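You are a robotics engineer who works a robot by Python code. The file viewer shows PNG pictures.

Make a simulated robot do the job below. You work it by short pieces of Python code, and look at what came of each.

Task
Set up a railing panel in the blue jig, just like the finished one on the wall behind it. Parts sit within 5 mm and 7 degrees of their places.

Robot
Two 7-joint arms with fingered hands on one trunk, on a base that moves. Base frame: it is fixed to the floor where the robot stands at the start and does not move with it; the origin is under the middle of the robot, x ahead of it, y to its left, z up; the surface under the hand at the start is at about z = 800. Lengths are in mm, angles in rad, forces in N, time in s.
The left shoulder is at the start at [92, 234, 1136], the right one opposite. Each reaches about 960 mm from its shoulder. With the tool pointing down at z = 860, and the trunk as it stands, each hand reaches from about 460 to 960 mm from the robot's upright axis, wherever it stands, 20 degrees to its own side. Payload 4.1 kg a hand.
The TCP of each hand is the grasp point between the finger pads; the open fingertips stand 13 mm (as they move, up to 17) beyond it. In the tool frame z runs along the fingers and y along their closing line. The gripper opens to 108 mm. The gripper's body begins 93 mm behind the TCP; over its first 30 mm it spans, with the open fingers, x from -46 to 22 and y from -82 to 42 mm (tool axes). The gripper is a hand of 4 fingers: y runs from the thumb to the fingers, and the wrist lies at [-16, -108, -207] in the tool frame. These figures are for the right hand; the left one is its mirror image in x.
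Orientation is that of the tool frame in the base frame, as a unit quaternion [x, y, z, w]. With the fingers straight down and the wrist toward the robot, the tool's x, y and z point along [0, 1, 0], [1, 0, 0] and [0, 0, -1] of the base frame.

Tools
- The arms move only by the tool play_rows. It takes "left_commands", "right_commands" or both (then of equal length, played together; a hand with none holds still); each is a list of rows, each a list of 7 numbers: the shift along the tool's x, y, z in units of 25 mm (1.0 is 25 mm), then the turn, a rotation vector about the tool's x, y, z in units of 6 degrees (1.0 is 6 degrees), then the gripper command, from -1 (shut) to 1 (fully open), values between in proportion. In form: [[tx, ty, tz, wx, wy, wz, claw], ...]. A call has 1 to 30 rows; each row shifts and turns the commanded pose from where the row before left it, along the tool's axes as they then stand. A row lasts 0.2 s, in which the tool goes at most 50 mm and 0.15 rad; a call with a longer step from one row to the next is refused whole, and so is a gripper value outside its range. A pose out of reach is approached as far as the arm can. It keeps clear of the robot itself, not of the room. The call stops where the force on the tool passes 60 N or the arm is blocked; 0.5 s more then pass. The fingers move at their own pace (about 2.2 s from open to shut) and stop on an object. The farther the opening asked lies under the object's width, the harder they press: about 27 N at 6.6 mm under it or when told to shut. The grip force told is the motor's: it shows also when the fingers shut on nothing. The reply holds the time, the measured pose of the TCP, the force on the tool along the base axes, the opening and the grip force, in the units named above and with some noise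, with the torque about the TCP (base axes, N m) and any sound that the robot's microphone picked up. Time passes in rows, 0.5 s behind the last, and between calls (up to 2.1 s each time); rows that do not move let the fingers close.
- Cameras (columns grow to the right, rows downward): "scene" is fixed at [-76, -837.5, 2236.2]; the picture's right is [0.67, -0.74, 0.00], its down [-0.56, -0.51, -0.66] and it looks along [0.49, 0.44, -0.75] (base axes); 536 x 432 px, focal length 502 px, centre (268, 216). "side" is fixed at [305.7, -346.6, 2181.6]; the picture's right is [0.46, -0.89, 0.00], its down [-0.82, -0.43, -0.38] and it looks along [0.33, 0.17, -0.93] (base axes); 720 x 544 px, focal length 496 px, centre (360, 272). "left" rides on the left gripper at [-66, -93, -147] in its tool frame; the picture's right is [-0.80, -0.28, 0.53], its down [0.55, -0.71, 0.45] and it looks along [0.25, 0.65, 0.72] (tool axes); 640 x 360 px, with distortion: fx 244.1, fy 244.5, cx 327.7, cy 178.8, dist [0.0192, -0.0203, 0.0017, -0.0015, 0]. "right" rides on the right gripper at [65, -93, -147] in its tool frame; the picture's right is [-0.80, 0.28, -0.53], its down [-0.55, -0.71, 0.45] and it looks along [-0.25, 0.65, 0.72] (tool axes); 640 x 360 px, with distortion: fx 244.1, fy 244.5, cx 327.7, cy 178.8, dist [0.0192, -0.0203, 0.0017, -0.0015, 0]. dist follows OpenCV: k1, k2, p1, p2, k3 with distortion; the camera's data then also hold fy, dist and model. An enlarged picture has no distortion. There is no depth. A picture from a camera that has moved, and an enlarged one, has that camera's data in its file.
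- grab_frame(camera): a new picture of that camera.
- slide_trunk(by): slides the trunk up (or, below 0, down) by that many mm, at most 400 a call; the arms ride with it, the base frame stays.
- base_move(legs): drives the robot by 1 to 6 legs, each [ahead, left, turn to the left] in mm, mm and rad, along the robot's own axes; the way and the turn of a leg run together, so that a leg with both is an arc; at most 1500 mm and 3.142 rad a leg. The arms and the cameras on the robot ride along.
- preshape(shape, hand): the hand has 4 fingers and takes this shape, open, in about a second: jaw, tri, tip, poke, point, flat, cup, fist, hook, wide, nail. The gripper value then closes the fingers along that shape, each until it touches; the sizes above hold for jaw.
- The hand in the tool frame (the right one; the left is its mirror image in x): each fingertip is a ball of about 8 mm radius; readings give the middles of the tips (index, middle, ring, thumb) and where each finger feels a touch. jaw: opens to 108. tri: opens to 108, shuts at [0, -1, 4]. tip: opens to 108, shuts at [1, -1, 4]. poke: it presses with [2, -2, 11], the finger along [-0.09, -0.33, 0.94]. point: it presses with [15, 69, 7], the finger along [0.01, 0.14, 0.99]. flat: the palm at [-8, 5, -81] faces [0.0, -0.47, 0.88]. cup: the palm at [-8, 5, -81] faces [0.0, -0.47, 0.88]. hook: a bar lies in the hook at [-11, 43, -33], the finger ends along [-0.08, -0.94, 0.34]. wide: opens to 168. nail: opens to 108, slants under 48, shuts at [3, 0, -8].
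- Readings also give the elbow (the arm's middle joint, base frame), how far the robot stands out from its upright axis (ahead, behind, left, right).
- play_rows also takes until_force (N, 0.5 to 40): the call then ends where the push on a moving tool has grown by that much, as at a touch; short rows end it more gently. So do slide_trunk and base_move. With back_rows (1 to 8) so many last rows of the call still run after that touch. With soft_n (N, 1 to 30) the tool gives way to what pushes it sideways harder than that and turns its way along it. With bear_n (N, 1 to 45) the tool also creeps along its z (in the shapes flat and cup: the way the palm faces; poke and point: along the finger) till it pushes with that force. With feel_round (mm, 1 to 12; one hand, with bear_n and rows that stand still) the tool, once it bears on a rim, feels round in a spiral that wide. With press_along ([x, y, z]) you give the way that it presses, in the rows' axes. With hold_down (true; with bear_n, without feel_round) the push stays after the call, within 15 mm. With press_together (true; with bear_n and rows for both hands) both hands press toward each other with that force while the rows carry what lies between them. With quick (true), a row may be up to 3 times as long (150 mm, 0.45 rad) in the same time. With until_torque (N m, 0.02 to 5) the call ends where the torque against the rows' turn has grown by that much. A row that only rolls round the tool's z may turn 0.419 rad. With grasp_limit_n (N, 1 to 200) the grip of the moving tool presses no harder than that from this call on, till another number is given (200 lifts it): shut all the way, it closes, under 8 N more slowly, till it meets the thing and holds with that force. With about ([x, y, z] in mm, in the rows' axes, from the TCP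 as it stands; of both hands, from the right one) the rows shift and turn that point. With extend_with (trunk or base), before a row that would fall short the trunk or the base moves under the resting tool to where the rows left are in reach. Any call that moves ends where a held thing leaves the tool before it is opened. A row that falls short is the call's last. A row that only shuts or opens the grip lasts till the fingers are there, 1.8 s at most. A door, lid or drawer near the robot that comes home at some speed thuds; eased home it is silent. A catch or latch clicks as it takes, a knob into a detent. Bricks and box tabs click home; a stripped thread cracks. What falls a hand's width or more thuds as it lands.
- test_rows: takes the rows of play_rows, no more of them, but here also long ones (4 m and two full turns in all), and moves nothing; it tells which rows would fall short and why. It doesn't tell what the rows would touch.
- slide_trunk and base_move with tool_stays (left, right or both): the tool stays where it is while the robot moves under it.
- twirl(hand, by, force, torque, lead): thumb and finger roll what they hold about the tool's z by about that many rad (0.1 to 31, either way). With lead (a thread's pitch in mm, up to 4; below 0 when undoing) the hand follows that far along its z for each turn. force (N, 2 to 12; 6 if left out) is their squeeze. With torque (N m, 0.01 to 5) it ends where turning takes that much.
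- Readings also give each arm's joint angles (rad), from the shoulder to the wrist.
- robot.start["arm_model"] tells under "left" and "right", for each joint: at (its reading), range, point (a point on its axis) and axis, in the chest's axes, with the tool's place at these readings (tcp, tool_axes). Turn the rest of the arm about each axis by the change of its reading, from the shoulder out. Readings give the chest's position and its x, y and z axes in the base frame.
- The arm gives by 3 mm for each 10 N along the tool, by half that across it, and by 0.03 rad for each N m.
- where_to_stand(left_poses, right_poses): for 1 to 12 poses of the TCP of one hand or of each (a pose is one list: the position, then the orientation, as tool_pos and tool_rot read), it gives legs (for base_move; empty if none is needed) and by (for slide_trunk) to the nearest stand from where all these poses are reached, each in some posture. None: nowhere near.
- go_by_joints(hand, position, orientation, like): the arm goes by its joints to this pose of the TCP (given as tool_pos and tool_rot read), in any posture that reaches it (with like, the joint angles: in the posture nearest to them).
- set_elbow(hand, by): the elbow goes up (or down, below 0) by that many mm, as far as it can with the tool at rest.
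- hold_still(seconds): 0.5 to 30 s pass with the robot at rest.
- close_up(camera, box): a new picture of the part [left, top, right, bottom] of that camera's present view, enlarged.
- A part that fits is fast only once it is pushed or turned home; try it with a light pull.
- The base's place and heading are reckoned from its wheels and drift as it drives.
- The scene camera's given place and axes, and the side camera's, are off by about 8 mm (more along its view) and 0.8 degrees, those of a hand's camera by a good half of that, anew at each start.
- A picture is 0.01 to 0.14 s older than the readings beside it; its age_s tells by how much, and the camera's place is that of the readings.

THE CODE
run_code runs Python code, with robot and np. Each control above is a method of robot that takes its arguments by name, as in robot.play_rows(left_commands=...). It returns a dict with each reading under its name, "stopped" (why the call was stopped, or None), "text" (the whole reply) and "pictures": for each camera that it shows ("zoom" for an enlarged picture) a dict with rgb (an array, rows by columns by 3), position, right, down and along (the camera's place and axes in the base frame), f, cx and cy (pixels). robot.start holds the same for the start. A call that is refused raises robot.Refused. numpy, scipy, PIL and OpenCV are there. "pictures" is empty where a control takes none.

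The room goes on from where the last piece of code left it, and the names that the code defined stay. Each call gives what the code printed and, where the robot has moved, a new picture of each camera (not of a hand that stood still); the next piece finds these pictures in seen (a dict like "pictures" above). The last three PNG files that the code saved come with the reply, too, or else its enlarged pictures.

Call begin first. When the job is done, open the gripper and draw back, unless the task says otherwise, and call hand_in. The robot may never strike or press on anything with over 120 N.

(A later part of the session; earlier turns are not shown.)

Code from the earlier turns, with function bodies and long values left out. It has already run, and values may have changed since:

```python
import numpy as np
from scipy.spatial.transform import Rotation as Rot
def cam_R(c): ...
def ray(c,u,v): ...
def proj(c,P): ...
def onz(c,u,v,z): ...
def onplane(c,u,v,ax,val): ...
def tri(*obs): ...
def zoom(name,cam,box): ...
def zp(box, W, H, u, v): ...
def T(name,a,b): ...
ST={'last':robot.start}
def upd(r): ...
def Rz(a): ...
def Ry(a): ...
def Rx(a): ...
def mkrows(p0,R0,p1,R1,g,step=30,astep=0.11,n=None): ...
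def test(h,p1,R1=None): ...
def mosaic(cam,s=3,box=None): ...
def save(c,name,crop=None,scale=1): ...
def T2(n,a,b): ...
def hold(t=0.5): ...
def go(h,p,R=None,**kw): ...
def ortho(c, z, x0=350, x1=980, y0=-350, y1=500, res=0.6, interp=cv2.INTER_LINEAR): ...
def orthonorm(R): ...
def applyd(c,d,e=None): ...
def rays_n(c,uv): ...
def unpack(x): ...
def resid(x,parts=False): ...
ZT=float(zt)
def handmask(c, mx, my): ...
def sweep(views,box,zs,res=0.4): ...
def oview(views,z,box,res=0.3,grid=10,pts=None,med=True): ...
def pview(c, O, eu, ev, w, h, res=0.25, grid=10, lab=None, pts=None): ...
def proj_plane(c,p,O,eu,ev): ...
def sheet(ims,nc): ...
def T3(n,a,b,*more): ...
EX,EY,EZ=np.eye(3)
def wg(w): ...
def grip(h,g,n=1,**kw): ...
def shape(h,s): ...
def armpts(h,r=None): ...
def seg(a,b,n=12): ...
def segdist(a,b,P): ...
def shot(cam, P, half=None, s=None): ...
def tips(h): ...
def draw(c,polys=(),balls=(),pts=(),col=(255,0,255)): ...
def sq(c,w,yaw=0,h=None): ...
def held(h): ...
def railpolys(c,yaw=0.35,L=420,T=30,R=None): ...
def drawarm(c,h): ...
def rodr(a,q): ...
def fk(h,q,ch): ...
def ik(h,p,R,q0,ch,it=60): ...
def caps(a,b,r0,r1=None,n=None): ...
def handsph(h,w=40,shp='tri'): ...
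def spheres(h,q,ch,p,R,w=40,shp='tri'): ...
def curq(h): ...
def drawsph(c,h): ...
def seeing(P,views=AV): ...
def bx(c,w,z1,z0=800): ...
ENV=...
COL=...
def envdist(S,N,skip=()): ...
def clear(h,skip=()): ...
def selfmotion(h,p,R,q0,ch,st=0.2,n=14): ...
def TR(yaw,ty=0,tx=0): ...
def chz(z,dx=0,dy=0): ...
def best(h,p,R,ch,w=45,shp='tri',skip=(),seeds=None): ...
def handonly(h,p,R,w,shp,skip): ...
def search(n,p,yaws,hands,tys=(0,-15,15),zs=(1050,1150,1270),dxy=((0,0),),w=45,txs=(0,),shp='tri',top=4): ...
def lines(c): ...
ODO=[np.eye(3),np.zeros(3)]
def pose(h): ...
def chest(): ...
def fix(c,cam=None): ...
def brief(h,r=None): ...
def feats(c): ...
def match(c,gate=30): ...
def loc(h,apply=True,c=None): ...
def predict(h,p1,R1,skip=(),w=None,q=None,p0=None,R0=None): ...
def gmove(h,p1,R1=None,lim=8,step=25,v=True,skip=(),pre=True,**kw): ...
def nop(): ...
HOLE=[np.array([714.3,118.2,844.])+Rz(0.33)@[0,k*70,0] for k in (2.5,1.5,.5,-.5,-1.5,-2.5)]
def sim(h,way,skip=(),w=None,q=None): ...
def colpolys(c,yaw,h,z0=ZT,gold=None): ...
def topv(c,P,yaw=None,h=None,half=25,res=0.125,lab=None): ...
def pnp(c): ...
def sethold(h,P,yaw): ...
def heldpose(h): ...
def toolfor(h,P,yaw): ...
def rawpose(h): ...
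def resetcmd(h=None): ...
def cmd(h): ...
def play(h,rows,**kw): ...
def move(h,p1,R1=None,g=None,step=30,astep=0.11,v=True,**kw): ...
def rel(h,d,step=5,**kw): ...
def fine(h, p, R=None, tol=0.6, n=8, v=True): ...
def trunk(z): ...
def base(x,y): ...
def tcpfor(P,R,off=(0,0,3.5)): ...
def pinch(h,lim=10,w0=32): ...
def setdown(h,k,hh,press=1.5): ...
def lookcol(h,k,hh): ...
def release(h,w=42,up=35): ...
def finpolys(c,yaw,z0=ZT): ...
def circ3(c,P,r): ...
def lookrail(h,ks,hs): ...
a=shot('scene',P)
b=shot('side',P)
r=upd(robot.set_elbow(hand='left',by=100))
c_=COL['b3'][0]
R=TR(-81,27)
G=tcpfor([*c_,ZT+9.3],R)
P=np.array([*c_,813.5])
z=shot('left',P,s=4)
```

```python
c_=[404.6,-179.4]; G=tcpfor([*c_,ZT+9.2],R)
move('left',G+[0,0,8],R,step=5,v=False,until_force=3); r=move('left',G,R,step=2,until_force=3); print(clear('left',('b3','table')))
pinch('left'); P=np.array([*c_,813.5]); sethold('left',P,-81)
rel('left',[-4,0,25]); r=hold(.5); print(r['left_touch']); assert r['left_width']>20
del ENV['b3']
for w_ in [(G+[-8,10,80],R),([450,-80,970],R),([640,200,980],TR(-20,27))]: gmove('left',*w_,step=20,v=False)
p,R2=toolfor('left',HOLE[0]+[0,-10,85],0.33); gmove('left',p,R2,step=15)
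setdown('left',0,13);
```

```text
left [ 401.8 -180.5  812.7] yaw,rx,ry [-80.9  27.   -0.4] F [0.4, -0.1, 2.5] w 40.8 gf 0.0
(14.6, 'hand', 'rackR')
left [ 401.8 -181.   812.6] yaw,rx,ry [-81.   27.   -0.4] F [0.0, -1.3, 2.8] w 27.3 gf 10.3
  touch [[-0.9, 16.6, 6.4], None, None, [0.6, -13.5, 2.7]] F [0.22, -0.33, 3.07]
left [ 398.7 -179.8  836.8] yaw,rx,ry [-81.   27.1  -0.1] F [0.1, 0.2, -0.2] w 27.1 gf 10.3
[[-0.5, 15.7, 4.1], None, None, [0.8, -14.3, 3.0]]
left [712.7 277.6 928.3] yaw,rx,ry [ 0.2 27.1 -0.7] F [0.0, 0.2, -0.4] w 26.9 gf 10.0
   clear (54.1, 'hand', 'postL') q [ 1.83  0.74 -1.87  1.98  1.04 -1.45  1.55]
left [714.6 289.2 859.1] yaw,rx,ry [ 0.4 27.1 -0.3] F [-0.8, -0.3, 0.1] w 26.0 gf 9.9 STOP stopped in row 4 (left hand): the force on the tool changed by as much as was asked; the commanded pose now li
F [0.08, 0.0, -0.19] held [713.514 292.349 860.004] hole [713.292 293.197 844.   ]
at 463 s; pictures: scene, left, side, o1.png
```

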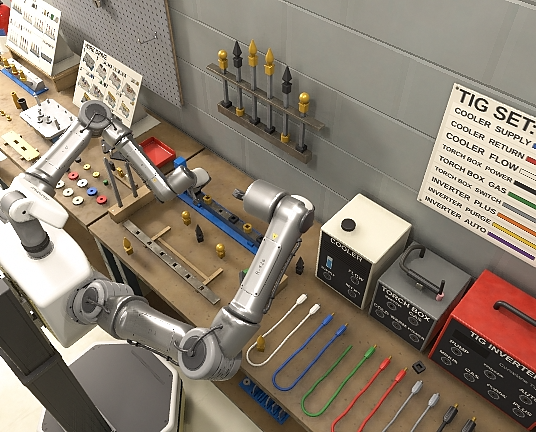

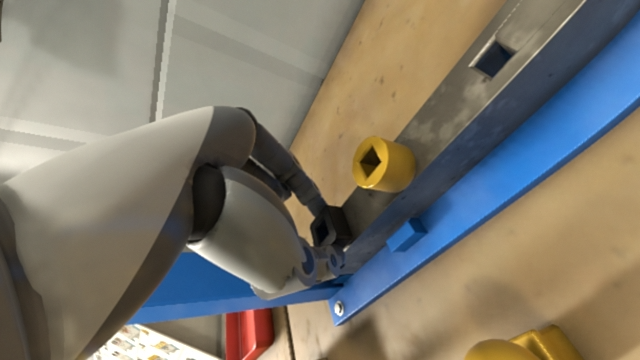

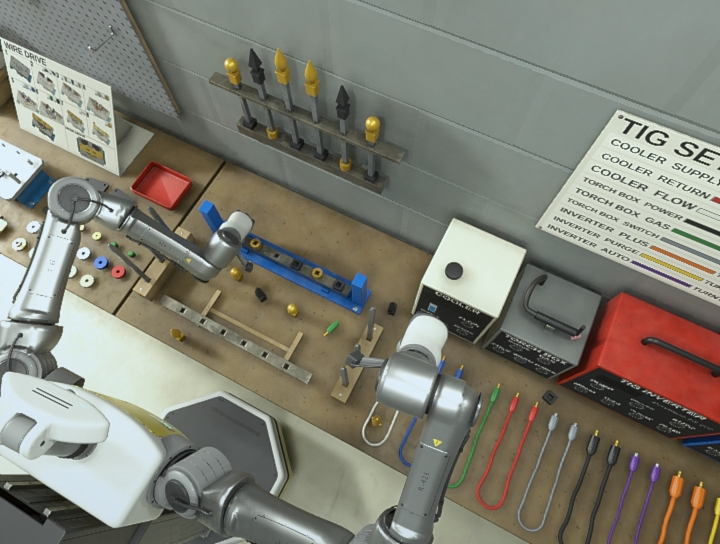

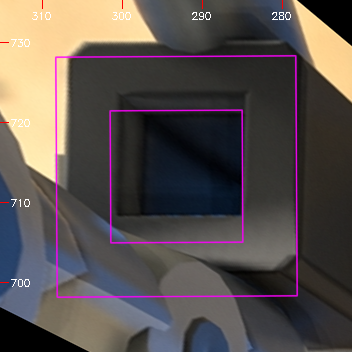

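```python
rel('left',[-1.6,1.0,-1.2]); release('left',40); ENV['c0']=bx(HOLE[0],30,857)
gmove('left',[720,260,960],TR(0,0),v=False); gmove('left',[745,300,1010],TR(-10,-10)); hold(.5)
c=fix(mosaic('left',4,[280,100,600,360]))
save(sheet([topv(c,HOLE[k]+[0,0,hh],0.33,hh or None,22,0.125,k) for k,hh in zip((0,1,2),(13,21,0))],3),'o1')
```

```text
left [713.3 289.9 858.4] yaw,rx,ry [ 0.4 27.  -0.4] F [0.3, 0.1, 1.0] w 26.7 gf 10.1
left [ 745.9  299.8 1011.1] yaw,rx,ry [-10.  -10.1  -0.2] F [-0.5, 0.6, 0.5] w 40.8 gf 0.0
   clear (49.2, 'hand', 'postL') q [ 1.73  1.13 -1.62  1.95  1.28 -0.86  1.25]
at 475 s; pictures: scene, left, side, o1.png
```

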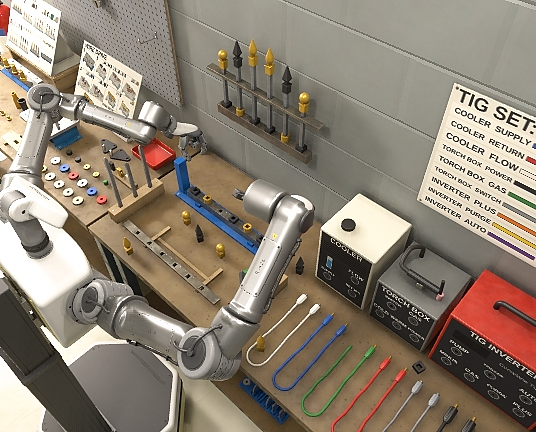

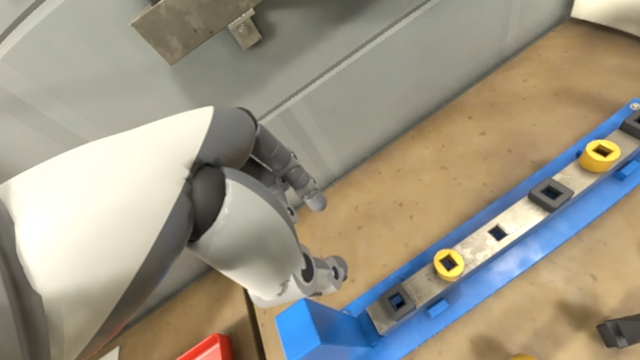

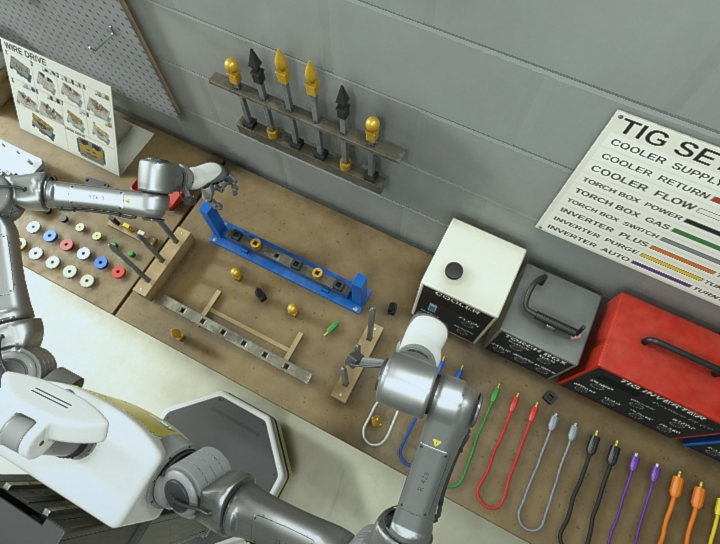

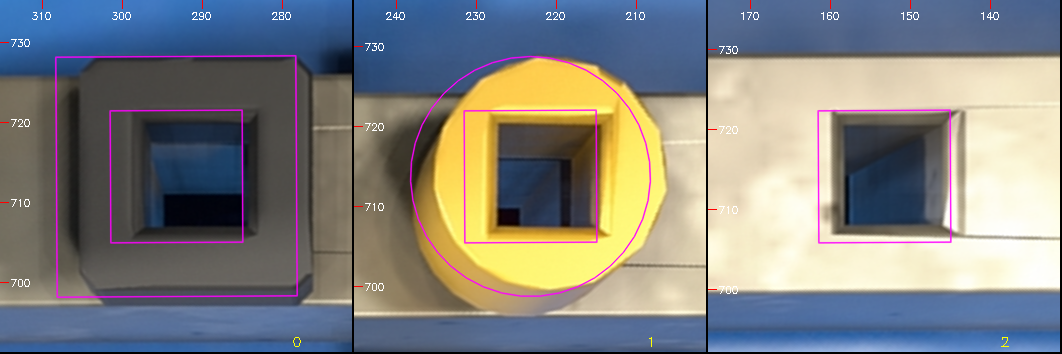

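```python
gmove('left',[650,300,1120],TR(0),v=False); gmove('left',[540,560,1280],TR(0))
base(40,-280); print(clear('left'),clear('right'),pose('right')[0])
c_=COL['b4'][0]
for ty in (-10,-15,-20):
    R=TR(72,ty); G=tcpfor([*c_,ZT+9.3],R)
    way=[([600,-720,1100],TR(50,ty)),(G+[-40,0,110],R),(G+[-5,0,30],R),(G,R)]
    o,q=sim('right',way,('b4','table'),40); print(ty,[(x[0],) if x[1] else 'X' for x in o],q)
nop()
```

```text
left [ 539.7  560.6 1280. ] yaw,rx,ry [-0.1 -0.1 -0.1] F [-0.5, 0.6, -0.4] w 40.8 gf 0.2
   clear (114.2, 'hand', 'pLf') q [ 2.21  1.76 -1.4   2.02  1.83 -1.57  0.76]
base [41.6, -267.9, -0.0] None
(293.4, 'elbow', 'pLn') (261.3, 'hand', 'inv') [ 533.206 -756.687 1279.8  ]
-10 ['X', 'X', 'X', 'X'] [ 1.773  1.062 -2.546  1.165 -2.842 -0.817 -2.049]
-15 ['X', 'X', 'X', 'X'] [ 1.81   1.104 -2.546  1.267 -2.842 -0.693 -2.124]
-20 ['X', 'X', 'X', 'X'] [ 1.833  1.149 -2.532  1.354 -2.839 -0.579 -2.204]
at 488 s; pictures: scene, right, left, side
```

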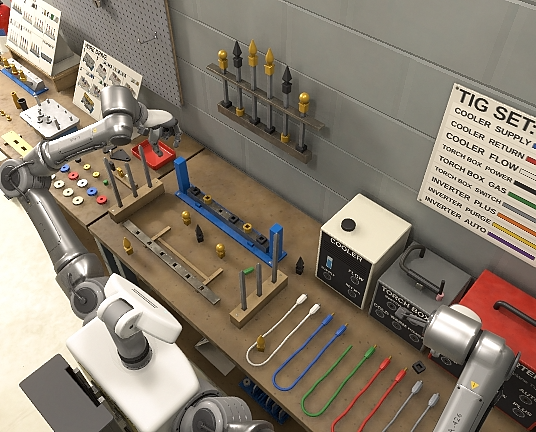

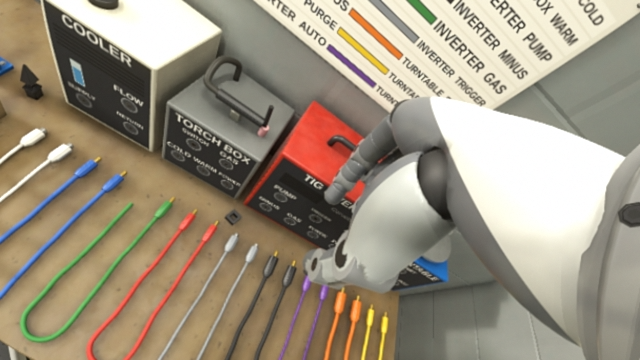

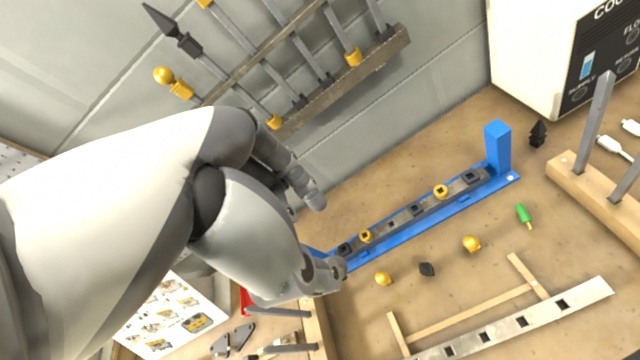

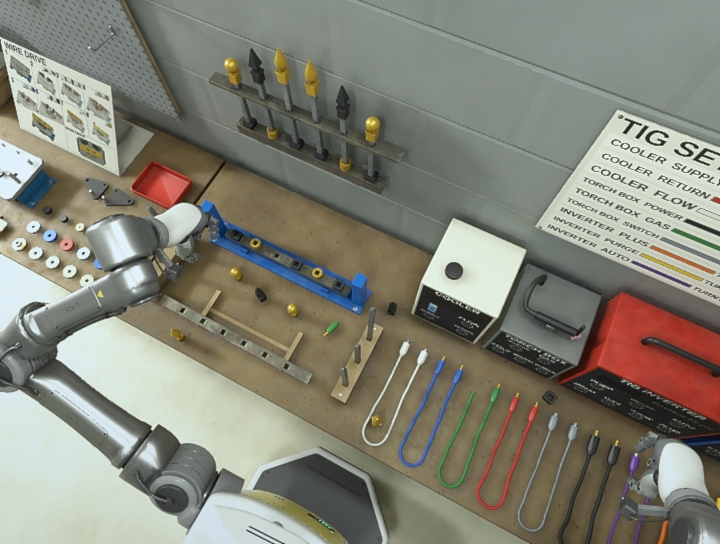

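```python
for yaw,ty,tx in [(-108,15,0),(-108,22,0),(-108,28,0),(-18,0,0),(-18,0,-10),(-18,0,10)]:
    R=TR(yaw,ty,tx); G=tcpfor([*c_,ZT+9.3],R)
    way=[([600,-720,1100],TR(yaw/2,ty/2)),(G+[-40,0,110],R),(G+[-5,0,30],R),(G,R)]
    o,q=sim('right',way,('b4','table'),38); print(yaw,ty,tx,[(x[0],) if x[1] else 'X' for x in o],q)
nop()
```

```text
-108 15 0 [((135.7, 'hand', 'inv'),), ((40.8, 'hand', 'torchh'),), ((-16.2, 'hand', 'torch'),), ((-21.2, 'hand', 'torch'),)] [ 1.548  1.048 -1.885  1.323 -1.837  1.462 -0.528]
-108 22 0 [((136.4, 'hand', 'inv'),), ((59.0, 'hand', 'torch'),), ((2.8, 'hand', 'torch'),), ((-2.2, 'hand', 'torch'),)] [ 1.547  1.069 -1.885  1.421 -1.942  1.442 -0.369]
-108 28 0 [((137.0, 'hand', 'inv'),), ((71.3, 'hand', 'torch'),), ((17.0, 'hand', 'plugs'),), ((0.5, 'hand', 'plugs'),)] [ 1.539  1.081 -1.883  1.496 -2.039  1.44  -0.233]
-18 0 0 [((121.9, 'hand', 'inv'),), ((45.1, 'hand', 'torch'),), ((11.9, 'hand', 'torch'),), ((-9.0, 'hand', 'plugs'),)] [ 1.424  1.368 -1.746  1.525 -1.954  0.712 -2.074]
-18 0 -10 [((121.9, 'hand', 'inv'),), ((52.6, 'hand', 'torch'),), ((9.7, 'hand', 'plugs'),), ((-11.3, 'hand', 'plugs'),)] [ 1.393  1.4   -1.711  1.685 -2.343  0.734 -1.727]
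-18 0 10 [((121.9, 'hand', 'inv'),), ((38.8, 'hand', 'torch'),), ((6.0, 'hand', 'inv'),), ((-7.4, 'hand', 'plugs'),)] [ 1.415  1.319 -1.744  1.364 -1.63   0.791 -2.382]
at 488 s; pictures: none, as the robot has not moved
```

```python
del ENV['plugs']
ENV['plugR']=(380,668,-698,-679,800,818); ENV['pinR']=(660,683,-692,-685,800,812); ENV['plugG']=(380,678,-754,-733,800,820); ENV['plugs1']=(380,682,-660,-280,800,819); ENV['plugs2']=(380,682,-1300,-770,800,820)
q=curq('right'); print(q); qf=q.copy(); qf[4]+=np.pi; qf[5]*=-1; qf[6]+=np.pi
p,R0=pose('right')
for ty in (-10,-15,-20):
    R=TR(72,ty); G=tcpfor([*c_,ZT+9.3],R)
    way=[([600,-720,1100],TR(50,ty)),(G+[-40,0,110],R),(G+[-5,0,30],R),(G,R)]
    o,q2=sim('right',way,('b4','table'),38,q=qf); print(ty,[(x[0],) if x[1] else 'X' for x in o],q2)
print(best('right',HOLE[2]+[0,0,13],TR(0,-15),chz(1110,40,100),40,'tip',('brail',),seeds=[qf]))
nop()
```

```text
[ 2.251  1.81  -1.583  1.454 -1.333  1.587 -3.009]
-10 [((127.7, 'hand', 'inv'),), ((50.7, 'hand', 'torch'),), ((15.7, 'hand', 'torch'),), ((8.3, 'hand', 'plugG'),)] [ 1.415  1.326 -1.736  1.401  2.5   -0.76  -1.428]
-15 [((131.7, 'hand', 'inv'),), ((55.1, 'hand', 'torch'),), ((18.2, 'hand', 'plugG'),), ((6.6, 'hand', 'plugG'),)] [ 1.421  1.367 -1.755  1.496  2.457 -0.639 -1.435]
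-20 [((135.7, 'hand', 'inv'),), ((59.7, 'hand', 'torch'),), ((18.1, 'hand', 'plugG'),), ((4.9, 'hand', 'plugG'),)] [ 1.422  1.404 -1.774  1.584  2.403 -0.519 -1.436]
((34.1, 'hand', 'jig'), array([ 1.786,  0.363, -1.873,  1.651,  1.1  , -1.273,  1.739]))
at 488 s; pictures: none, as the robot has not moved
```

```python
def jsweep(h,qa,qb,n=30):
    ch=chest(); cm=(1e9,); P0=fk(h,qa,ch)[0][7]; P1=fk(h,qb,ch)[0][7]; dev=0; low=1e9
    for s in np.linspace(0,1,n):
        q=qa+(qb-qa)*s; P,X,R=fk(h,q,ch); S,N=spheres(h,q,ch,P[7],R,ST['last'][h+'_width'],ST['last'][h+'_shape']); cm=min(cm,envdist(S,N)); dev=max(dev,segdist(P0,P1+1e-3,P[7][None])); low=min(low,P[7][2])
    return cm,round(dev),round(low)
def byjoints(h,p,R,like):
    pr=ODO[0].T@(np.array(p,float)-ODO[1]); Rr=ODO[0].T@R
    r=upd(robot.go_by_joints(hand=h,position=pr.tolist(),orientation=Rot.from_matrix(Rr).as_quat().tolist(),like=[float(x) for x in like])); hold(.5); resetcmd(); brief(h); print(curq(h),r['stopped']); return r
pt=np.array([590,-760,1230.]); Rt=TR(30,-10)
qb,ok=ik('right',pt,Rt,qf,chest()); print(qb,ok,jsweep('right',curq('right'),qb))
try: byjoints('right',pt,Rt,qb)
except robot.Refused as e: print('refused',e)
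nop()
```

```text
[ 2.165  1.782 -1.614  1.767  1.945 -1.323 -0.12 ] True ((185.1, 'hand', 'invh'), 392, 1230)
right [ 589.2 -759.8 1229.3] yaw,rx,ry [ 29.9 -10.1   0.1] F [0.1, 0.2, 0.7] w 42.3 gf 0.1
[ 2.004  1.792 -1.421  1.777  1.934 -1.354 -0.11 ] None
at 494 s; pictures: scene, right, side
```

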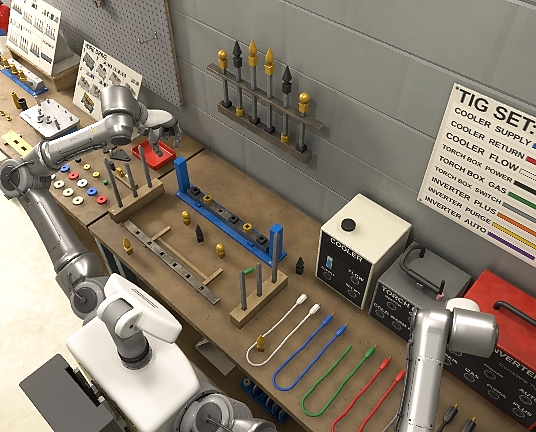

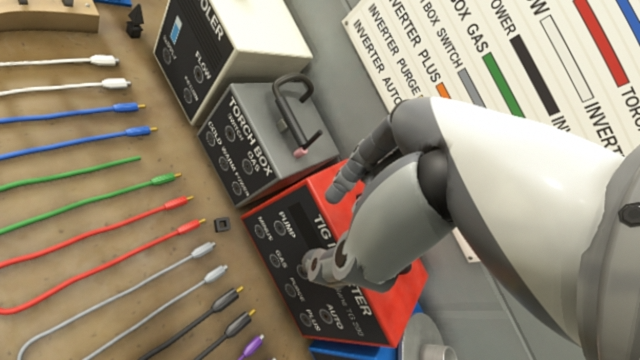

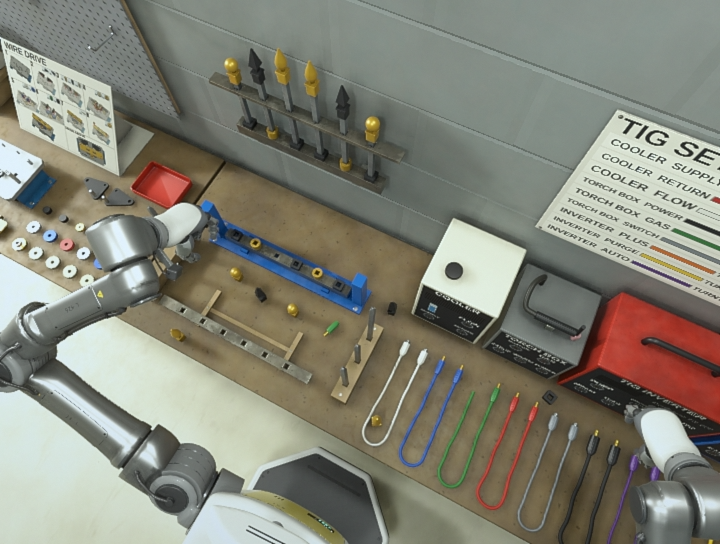

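```python
_=loc('left')
grip('right',wg(38))
R=TR(72,-13); G=tcpfor([*c_,ZT+9.6],R)
for w_ in [([600,-720,1100],TR(55,-13)),(G+[-40,0,110],R)]: gmove('right',*w_,step=20,v=False)
gmove('right',G+[-10,0,40],R,step=10,skip=('b4',)); hold(.5)
P=np.array([*c_,813.5]); z=shot('right',P,s=3)
save(sheet([draw(z,colpolys(c_,-18,13),tips('right')),topv(z,P,-18,13,22.5)],2),'o1'); brief('right')
```

```text
loc n 265 shift at [779.  80.] [-2.29 -1.57] turn 0.17 res 0.37
right [ 697.1 -711.2  854. ] yaw,rx,ry [ 72.  -12.9  -0.1] F [0.0, 0.0, 0.0] w 36.5 gf 0.0
   clear (23.3, 'hand', 'torch') q [ 1.44  1.44 -1.67  1.57  2.37 -0.73 -1.3 ]
right [ 696.9 -711.1  854. ] yaw,rx,ry [ 72.1 -13.    0. ] F [0.0, 0.5, -0.2] w 36.5 gf 0.1
at 503 s; pictures: scene, right, side, o1.png
```

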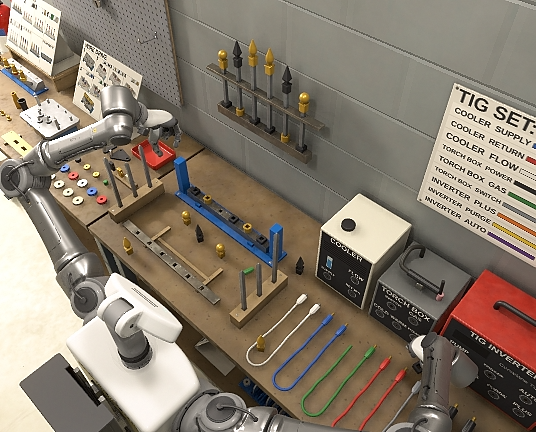

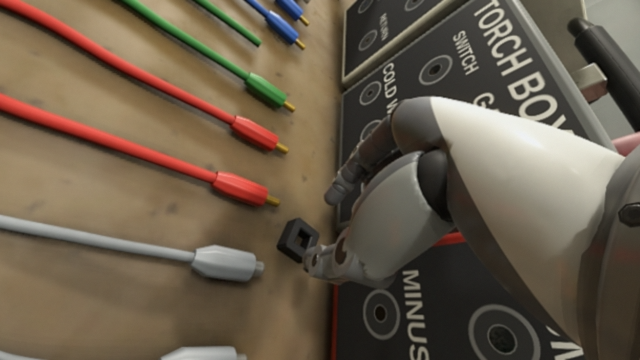

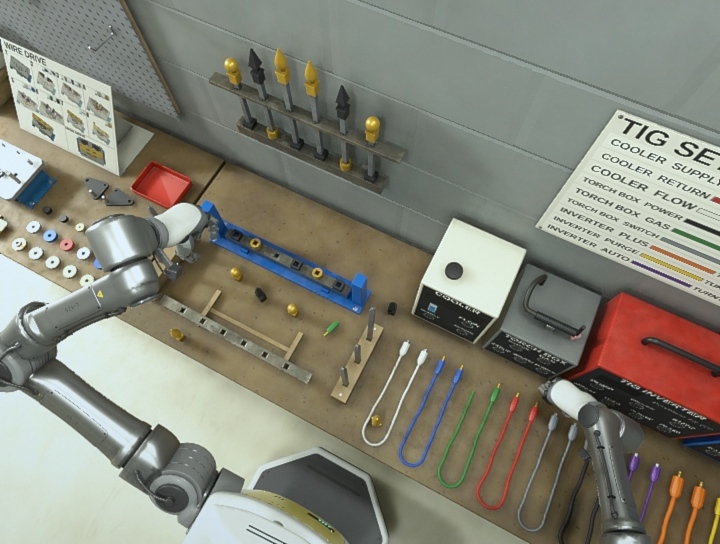

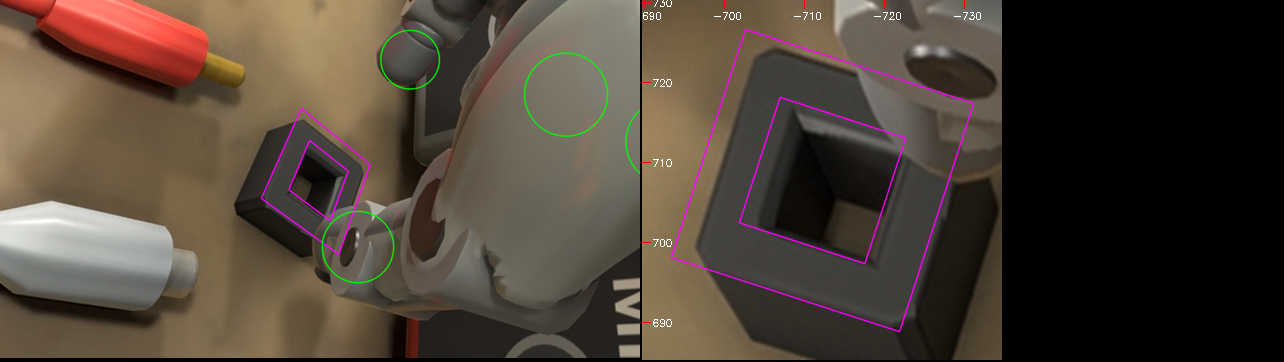

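```python
c_=[707.3,-713.6]; G=tcpfor([*c_,ZT+9.8],R)
move('right',G+[0,0,20],R,step=5,v=False,until_force=3); fine('right',G+[0,0,20],R,tol=1,v=False); r=move('right',G,R,step=2.5,until_force=3); print(clear('right',('b4','table')))
pinch('right'); P=np.array([*c_,813.5]); sethold('right',P,72)
rel('right',[-4,0,25]); r=hold(.5); print(r['right_touch']); assert r['right_width']>20
del ENV['b4']
for w_ in [(G+[-50,0,110],R),([590,-700,1100],TR(50,-13)),([570,-560,1230],TR(15,-13))]: gmove('right',*w_,step=20,v=False)
print(pose('left')[0]); gmove('left',[500,120,1300],TR(0))
base(40,120); print(clear('left'),clear('right')); r=hold(.5); print(r['right_touch']); nop()
```

```text
right [ 706.1 -713.4  813.4] yaw,rx,ry [ 72.1 -13.    0. ] F [0.3, 0.5, 0.0] w 36.5 gf 0.0 STOP stopped in row 9 (right hand): the force on the tool changed by as much as was asked; the commanded pose now l
(6.7, 'hand', 'plugG')
right [ 706.2 -713.5  813.4] yaw,rx,ry [ 72.1 -13.    0. ] F [-0.2, 0.6, 0.4] w 27.6 gf 10.4
  touch [[-0.6, 14.5, 3.1], None, None, [-1.3, -13.8, 3.5]] F [0.15, 0.04, 0.62]
right [ 703.7 -713.4  838.5] yaw,rx,ry [ 72.1 -13.    0. ] F [-0.1, 0.1, 0.2] w 27.6 gf 10.1
[[-0.2, 14.1, 3.6], None, None, [-1.3, -14.1, 2.9]]
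[ 531.96   133.522 1279.3  ]
left [ 498.8  119.2 1299.9] yaw,rx,ry [ 0.1 -0.1  0.1] F [-0.5, -0.8, 0.0] w 40.8 gf 0.0
   clear (302.2, 'elbow', 'pLn') q [ 2.26  1.77 -1.34  2.04  1.89 -1.66  0.8 ]
base [35.6, 121.4, 0.004] None
(207.6, 'hand', 'pLn') (134.7, 'hand', 'pRf')
[[1.4, 14.0, 3.3], None, None, [-1.3, -15.4, 4.1]]
at 532 s; pictures: scene, right, left, side
```

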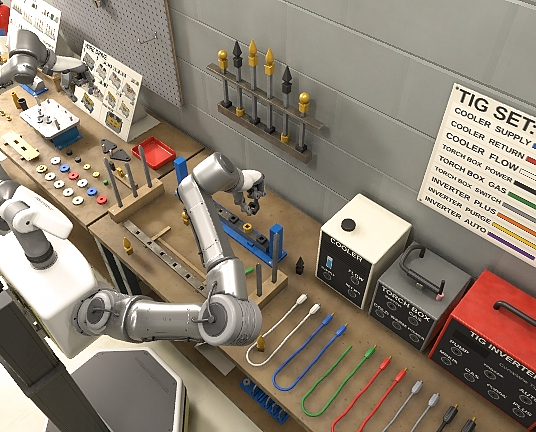

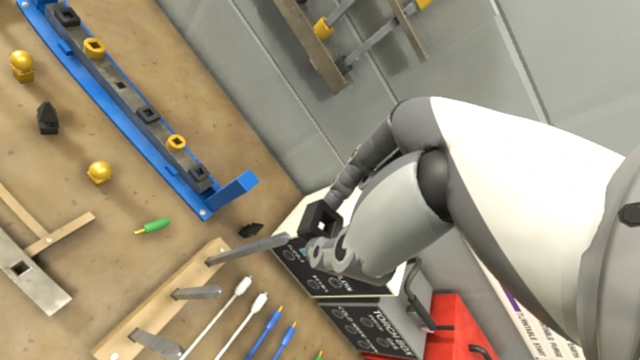

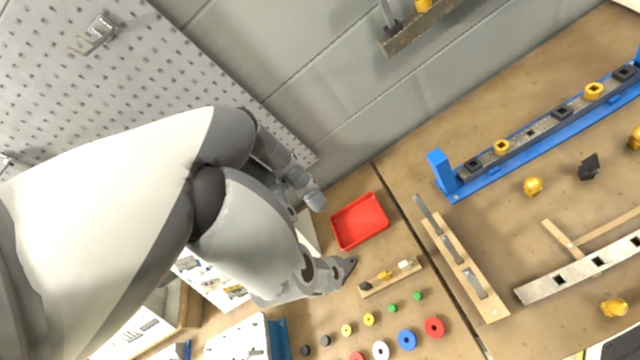

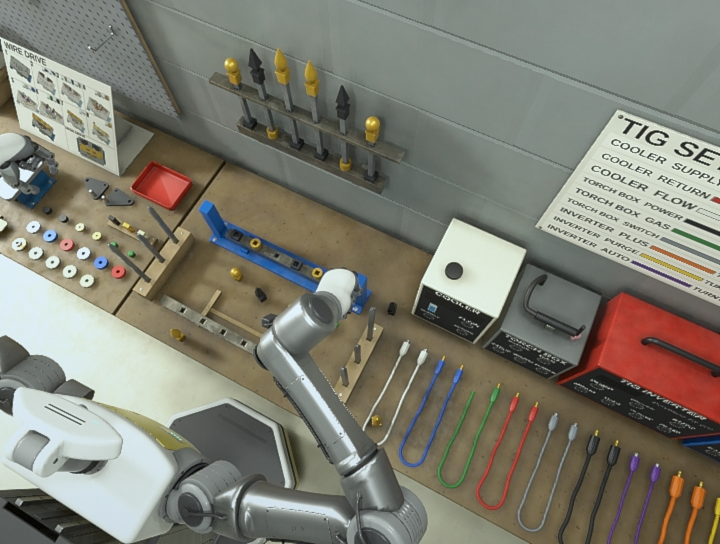

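```python
gmove('right',[620,60,1020],TR(0,-13)); hold(.5); _=loc('right')
p,R2=toolfor('right',HOLE[2]+[0,0,13+45],0.33); gmove('right',p,R2,step=15); hold(.5)
c=fix(mosaic('right',4,[150,50,380,300])); Ph,_=heldpose('right')
save(sheet([topv(c,HOLE[1]+[0,0,21],0.33,21,22),topv(c,HOLE[2],0.33,None,22),topv(c,Ph,0.33,13,22)],3),'o1')
```

```text
right [ 618.9   58.3 1020.1] yaw,rx,ry [  0.  -13.1   0.1] F [0.0, -0.3, -0.6] w 28.3 gf 10.1
   clear (115.9, 'hand', 'pRf') q [ 1.98  0.85 -1.67  2.21  1.27 -1.46  1.72]
loc n 209 shift at [787.  94.] [0.28 1.35] turn -0.03 res 0.29
right [713.8 155.4 900.8] yaw,rx,ry [  0.4 -12.8  -0.1] F [-0.4, 0.2, 0.1] w 27.2 gf 9.8
   clear (45.2, 'hand', 'brail') q [ 1.78  0.48 -1.76  1.74  1.08 -1.33  1.69]
at 543 s; pictures: scene, right, side, o1.png
```

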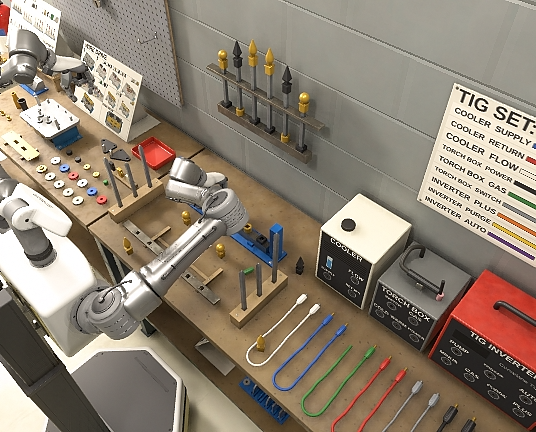

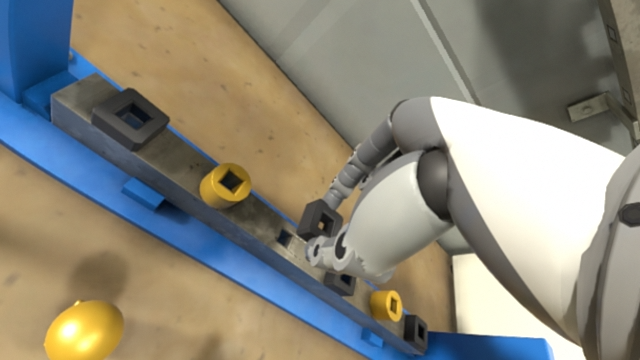

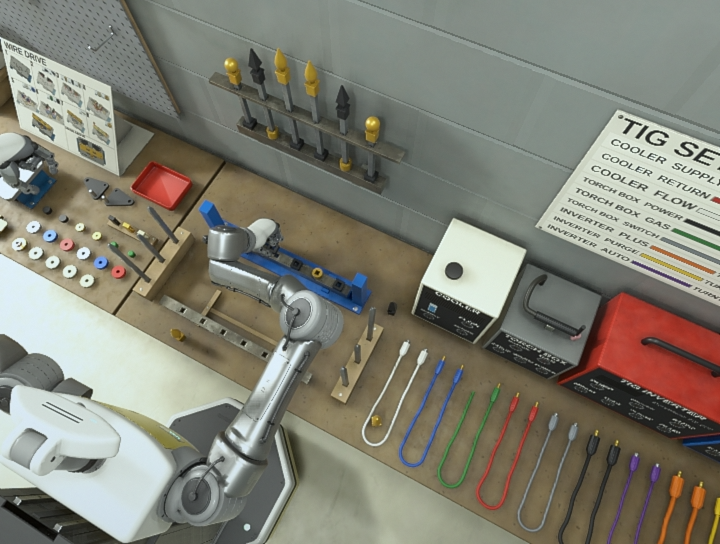

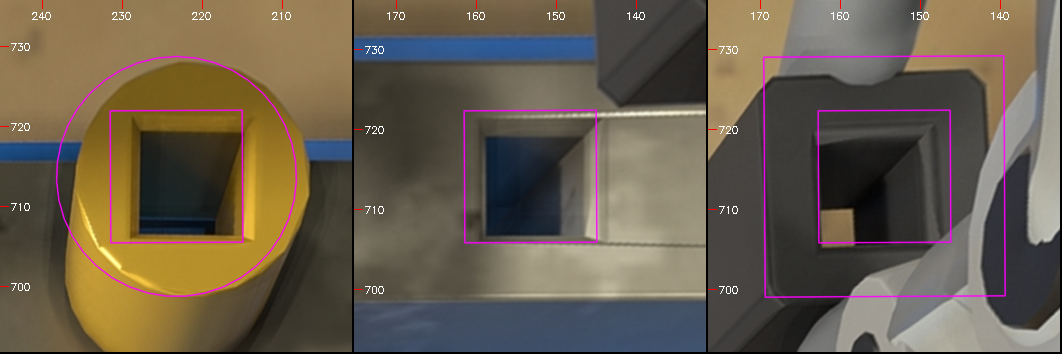

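```python
ODO[1]=ODO[1]+[0.5,1.1,0]
setdown('right',2,13);
```

```text
right [713.6 154.2 858.4] yaw,rx,ry [  0.5 -13.    0. ] F [-1.4, 0.4, 0.1] w 27.6 gf 10.2 STOP stopped in row 8 (right hand): the force on the tool changed by as much as was asked; the commanded pose now l
F [0.09, -0.12, 0.2] held [713.913 153.172 858.499] hole [714.098 153.199 844.   ]
at 553 s; pictures: scene, right, side, o1.png
```

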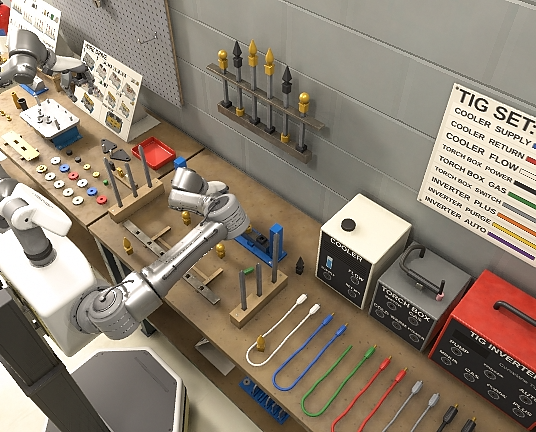

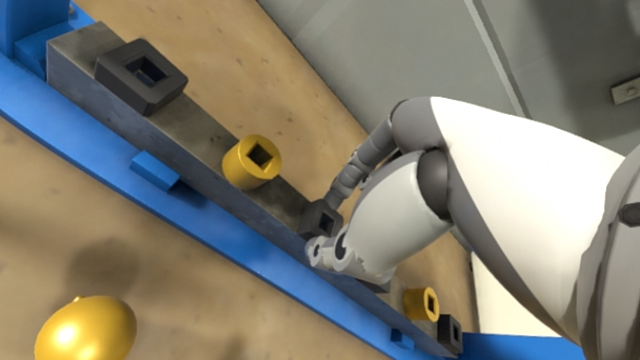

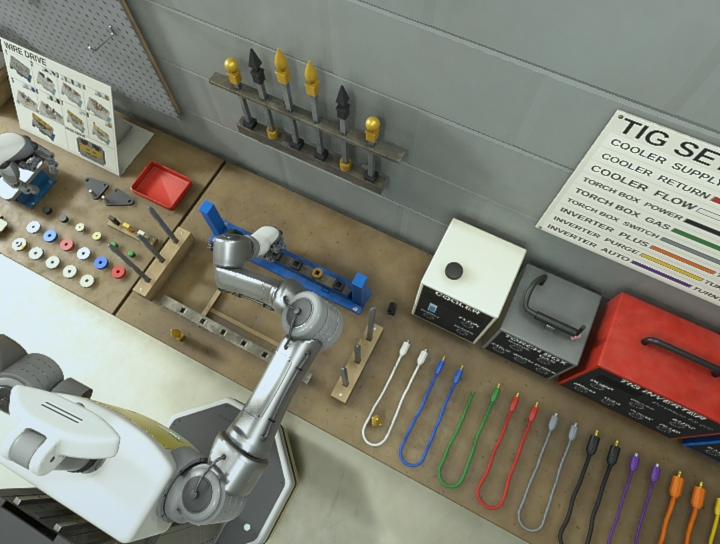

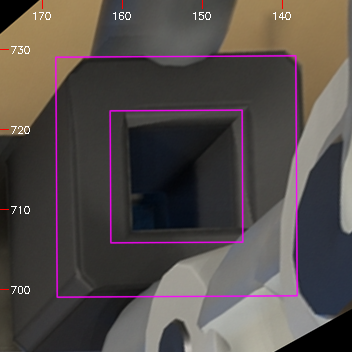

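```python
rel('right',[0,0.6,-1],v=False); release('right',40); ENV['c2']=bx(HOLE[2],30,857)
gmove('right',[660,100,1000],TR(0,0),v=False); gmove('right',[560,-150,1220],TR(0),v=False); gmove('right',[540,-360,1280],TR(0))
CH=[13,21,13,13,21,13]
a=fix(mosaic('side',6,[205,215,375,320])); b=fix(mosaic('scene',6,[170,175,290,275]))
save(sheet([topv(c,HOLE[k]+[0,0,CH[k]],0.33,CH[k],20,0.16,k) for c in (a,b) for k in range(6)],6),'o1')
```

```text
right [ 541.4 -359.5 1278.9] yaw,rx,ry [-0.3  0.1  0.1] F [-0.1, 0.5, -1.2] w 41.4 gf 0.1
   clear (153.6, 'hand', 'pRf') q [ 2.08  1.83 -1.34  1.88  1.81 -1.56  0.55]
at 570 s; pictures: scene, right, side, o1.png
```

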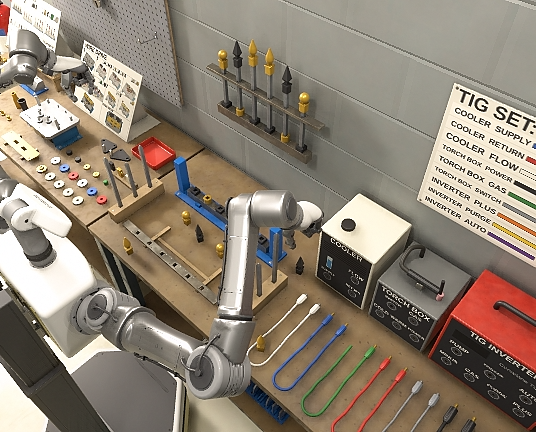

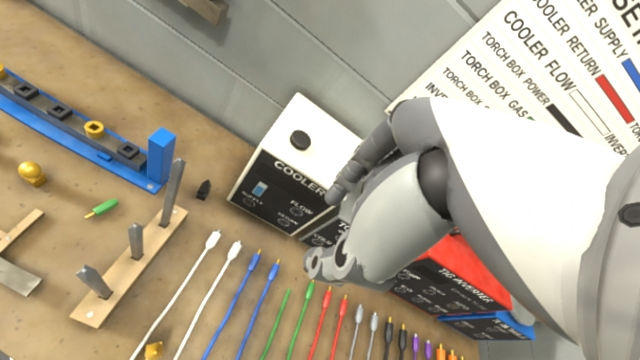

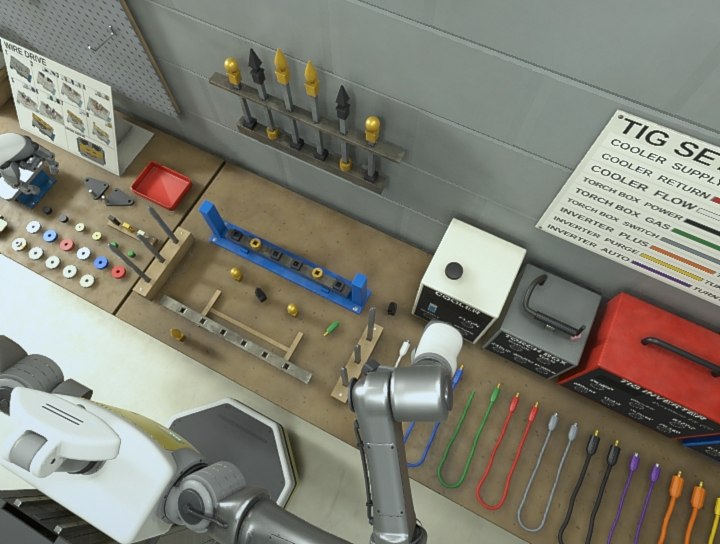

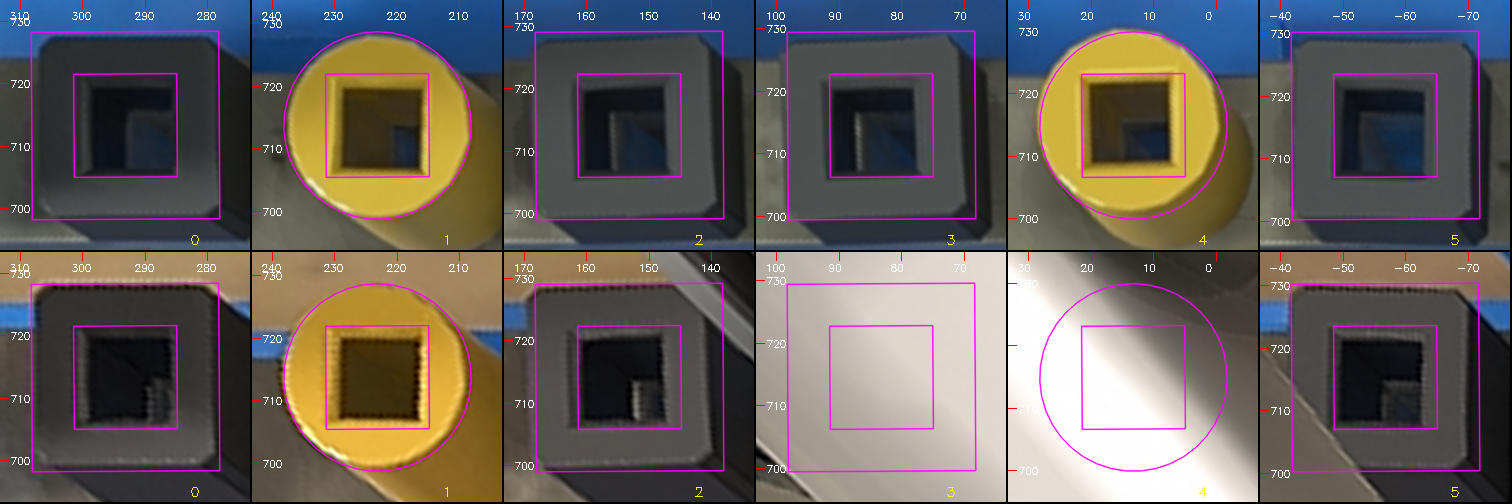

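```python
base(-30,118); trunk(1250)
shape('left','tri'); grip('left',wg(42))
print(pose('left')[0],pose('right')[0])
gmove('left',[520,250,1200],TR(0),v=False); gmove('left',[500,200,1050],TR(0))
r=upd(robot.set_elbow(hand='left',by=60)); print(r['left_elbow'],curq('left')); hold(1)
_=loc('left')
TRc=np.array([446.5,138.8,821.])
print(sim('left',[(TRc+[0,0,60],TR(0)),(TRc+[0,0,0],TR(0))],('trail','table')))
nop()
```

```text
base [-27.6, 121.9, -0.003] None
trunk [ -24.274  117.501 1249.2  ] None
[ 434.026  506.258 1437.2  ] [ 475.759 -361.397 1416.6  ]
left [ 500.2  200.5 1048.7] yaw,rx,ry [-0.4  0.2  0. ] F [0.3, 0.7, -0.3] w 42.7 gf 0.0
   clear (158.7, 'hand', 'spear1') q [ 1.66  0.96 -1.73  2.47  0.82 -1.38  2.01]
[378.3, 523.8, 1412.2] [ 1.852  0.944 -1.957  2.463  0.798 -1.227  2.121]
loc n 203 shift at [798.  69.] [-1.27  0.47] turn -0.12 res 0.38
([((81.3, 'hand', 'spear1'), True), ((54.7, 'fore', 'pLn'), True)], array([ 1.416,  0.506, -2.138,  2.177,  0.369, -1.386,  2.419]))
at 590 s; pictures: scene, right, left, side
```

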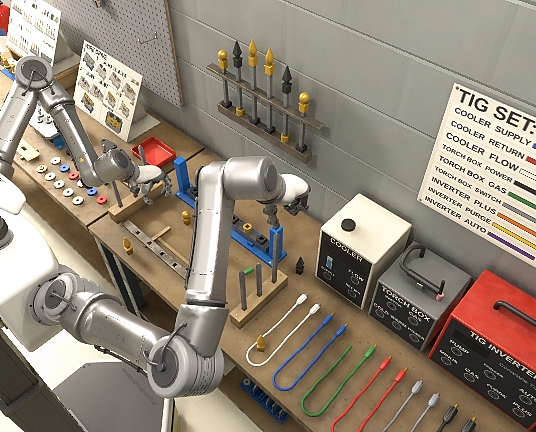

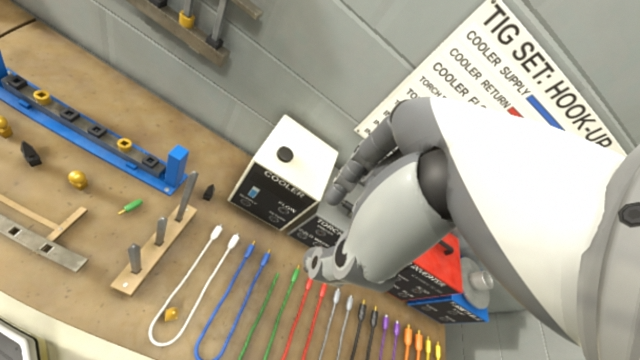

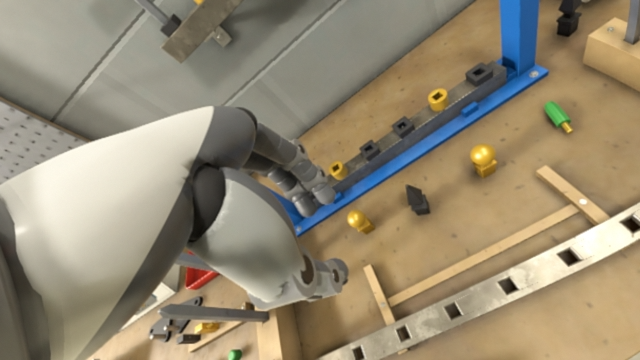

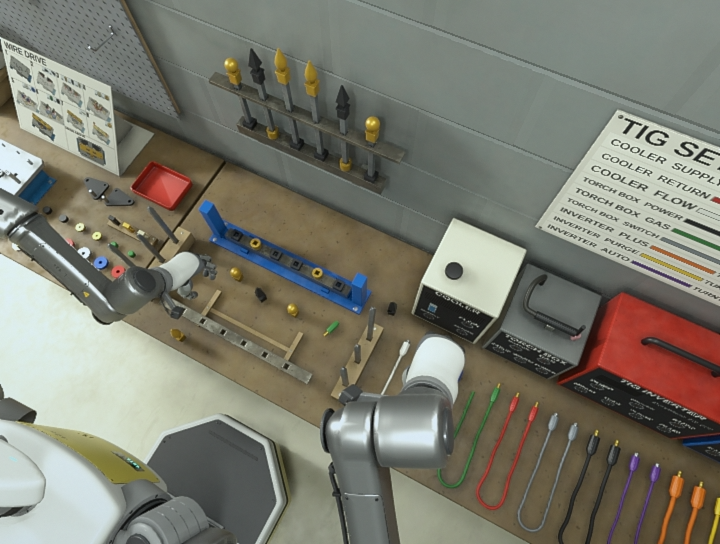

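```python
R=TR(-0.15)
gmove('left',TRc+[0,0,45],R,step=15); hold(.5)
c=fix(mosaic('left',4,[280,60,640,320]))
TH=[TRc+Rz(-.15)@[0,k*70,0] for k in (2.5,1.5,.5,-.5,-1.5,-2.5)]
save(sheet([topv(c,TH[k],-.15,None,22,0.125,k) for k in (2,3,4)]+[pview(c,[431.5,60,815],-EY,EZ,44,44,0.125,5)],4),'o1')
```

```text
left [447.3 139.8 867.9] yaw,rx,ry [-0.6  0.2  0. ] F [-1.1, -0.8, 0.6] w 42.7 gf 0.0
   clear (37.3, 'hand', 'trail') q [ 1.51  0.56 -2.09  2.3   0.44 -1.42  2.4 ]
at 594 s; pictures: scene, left, side, o1.png
```

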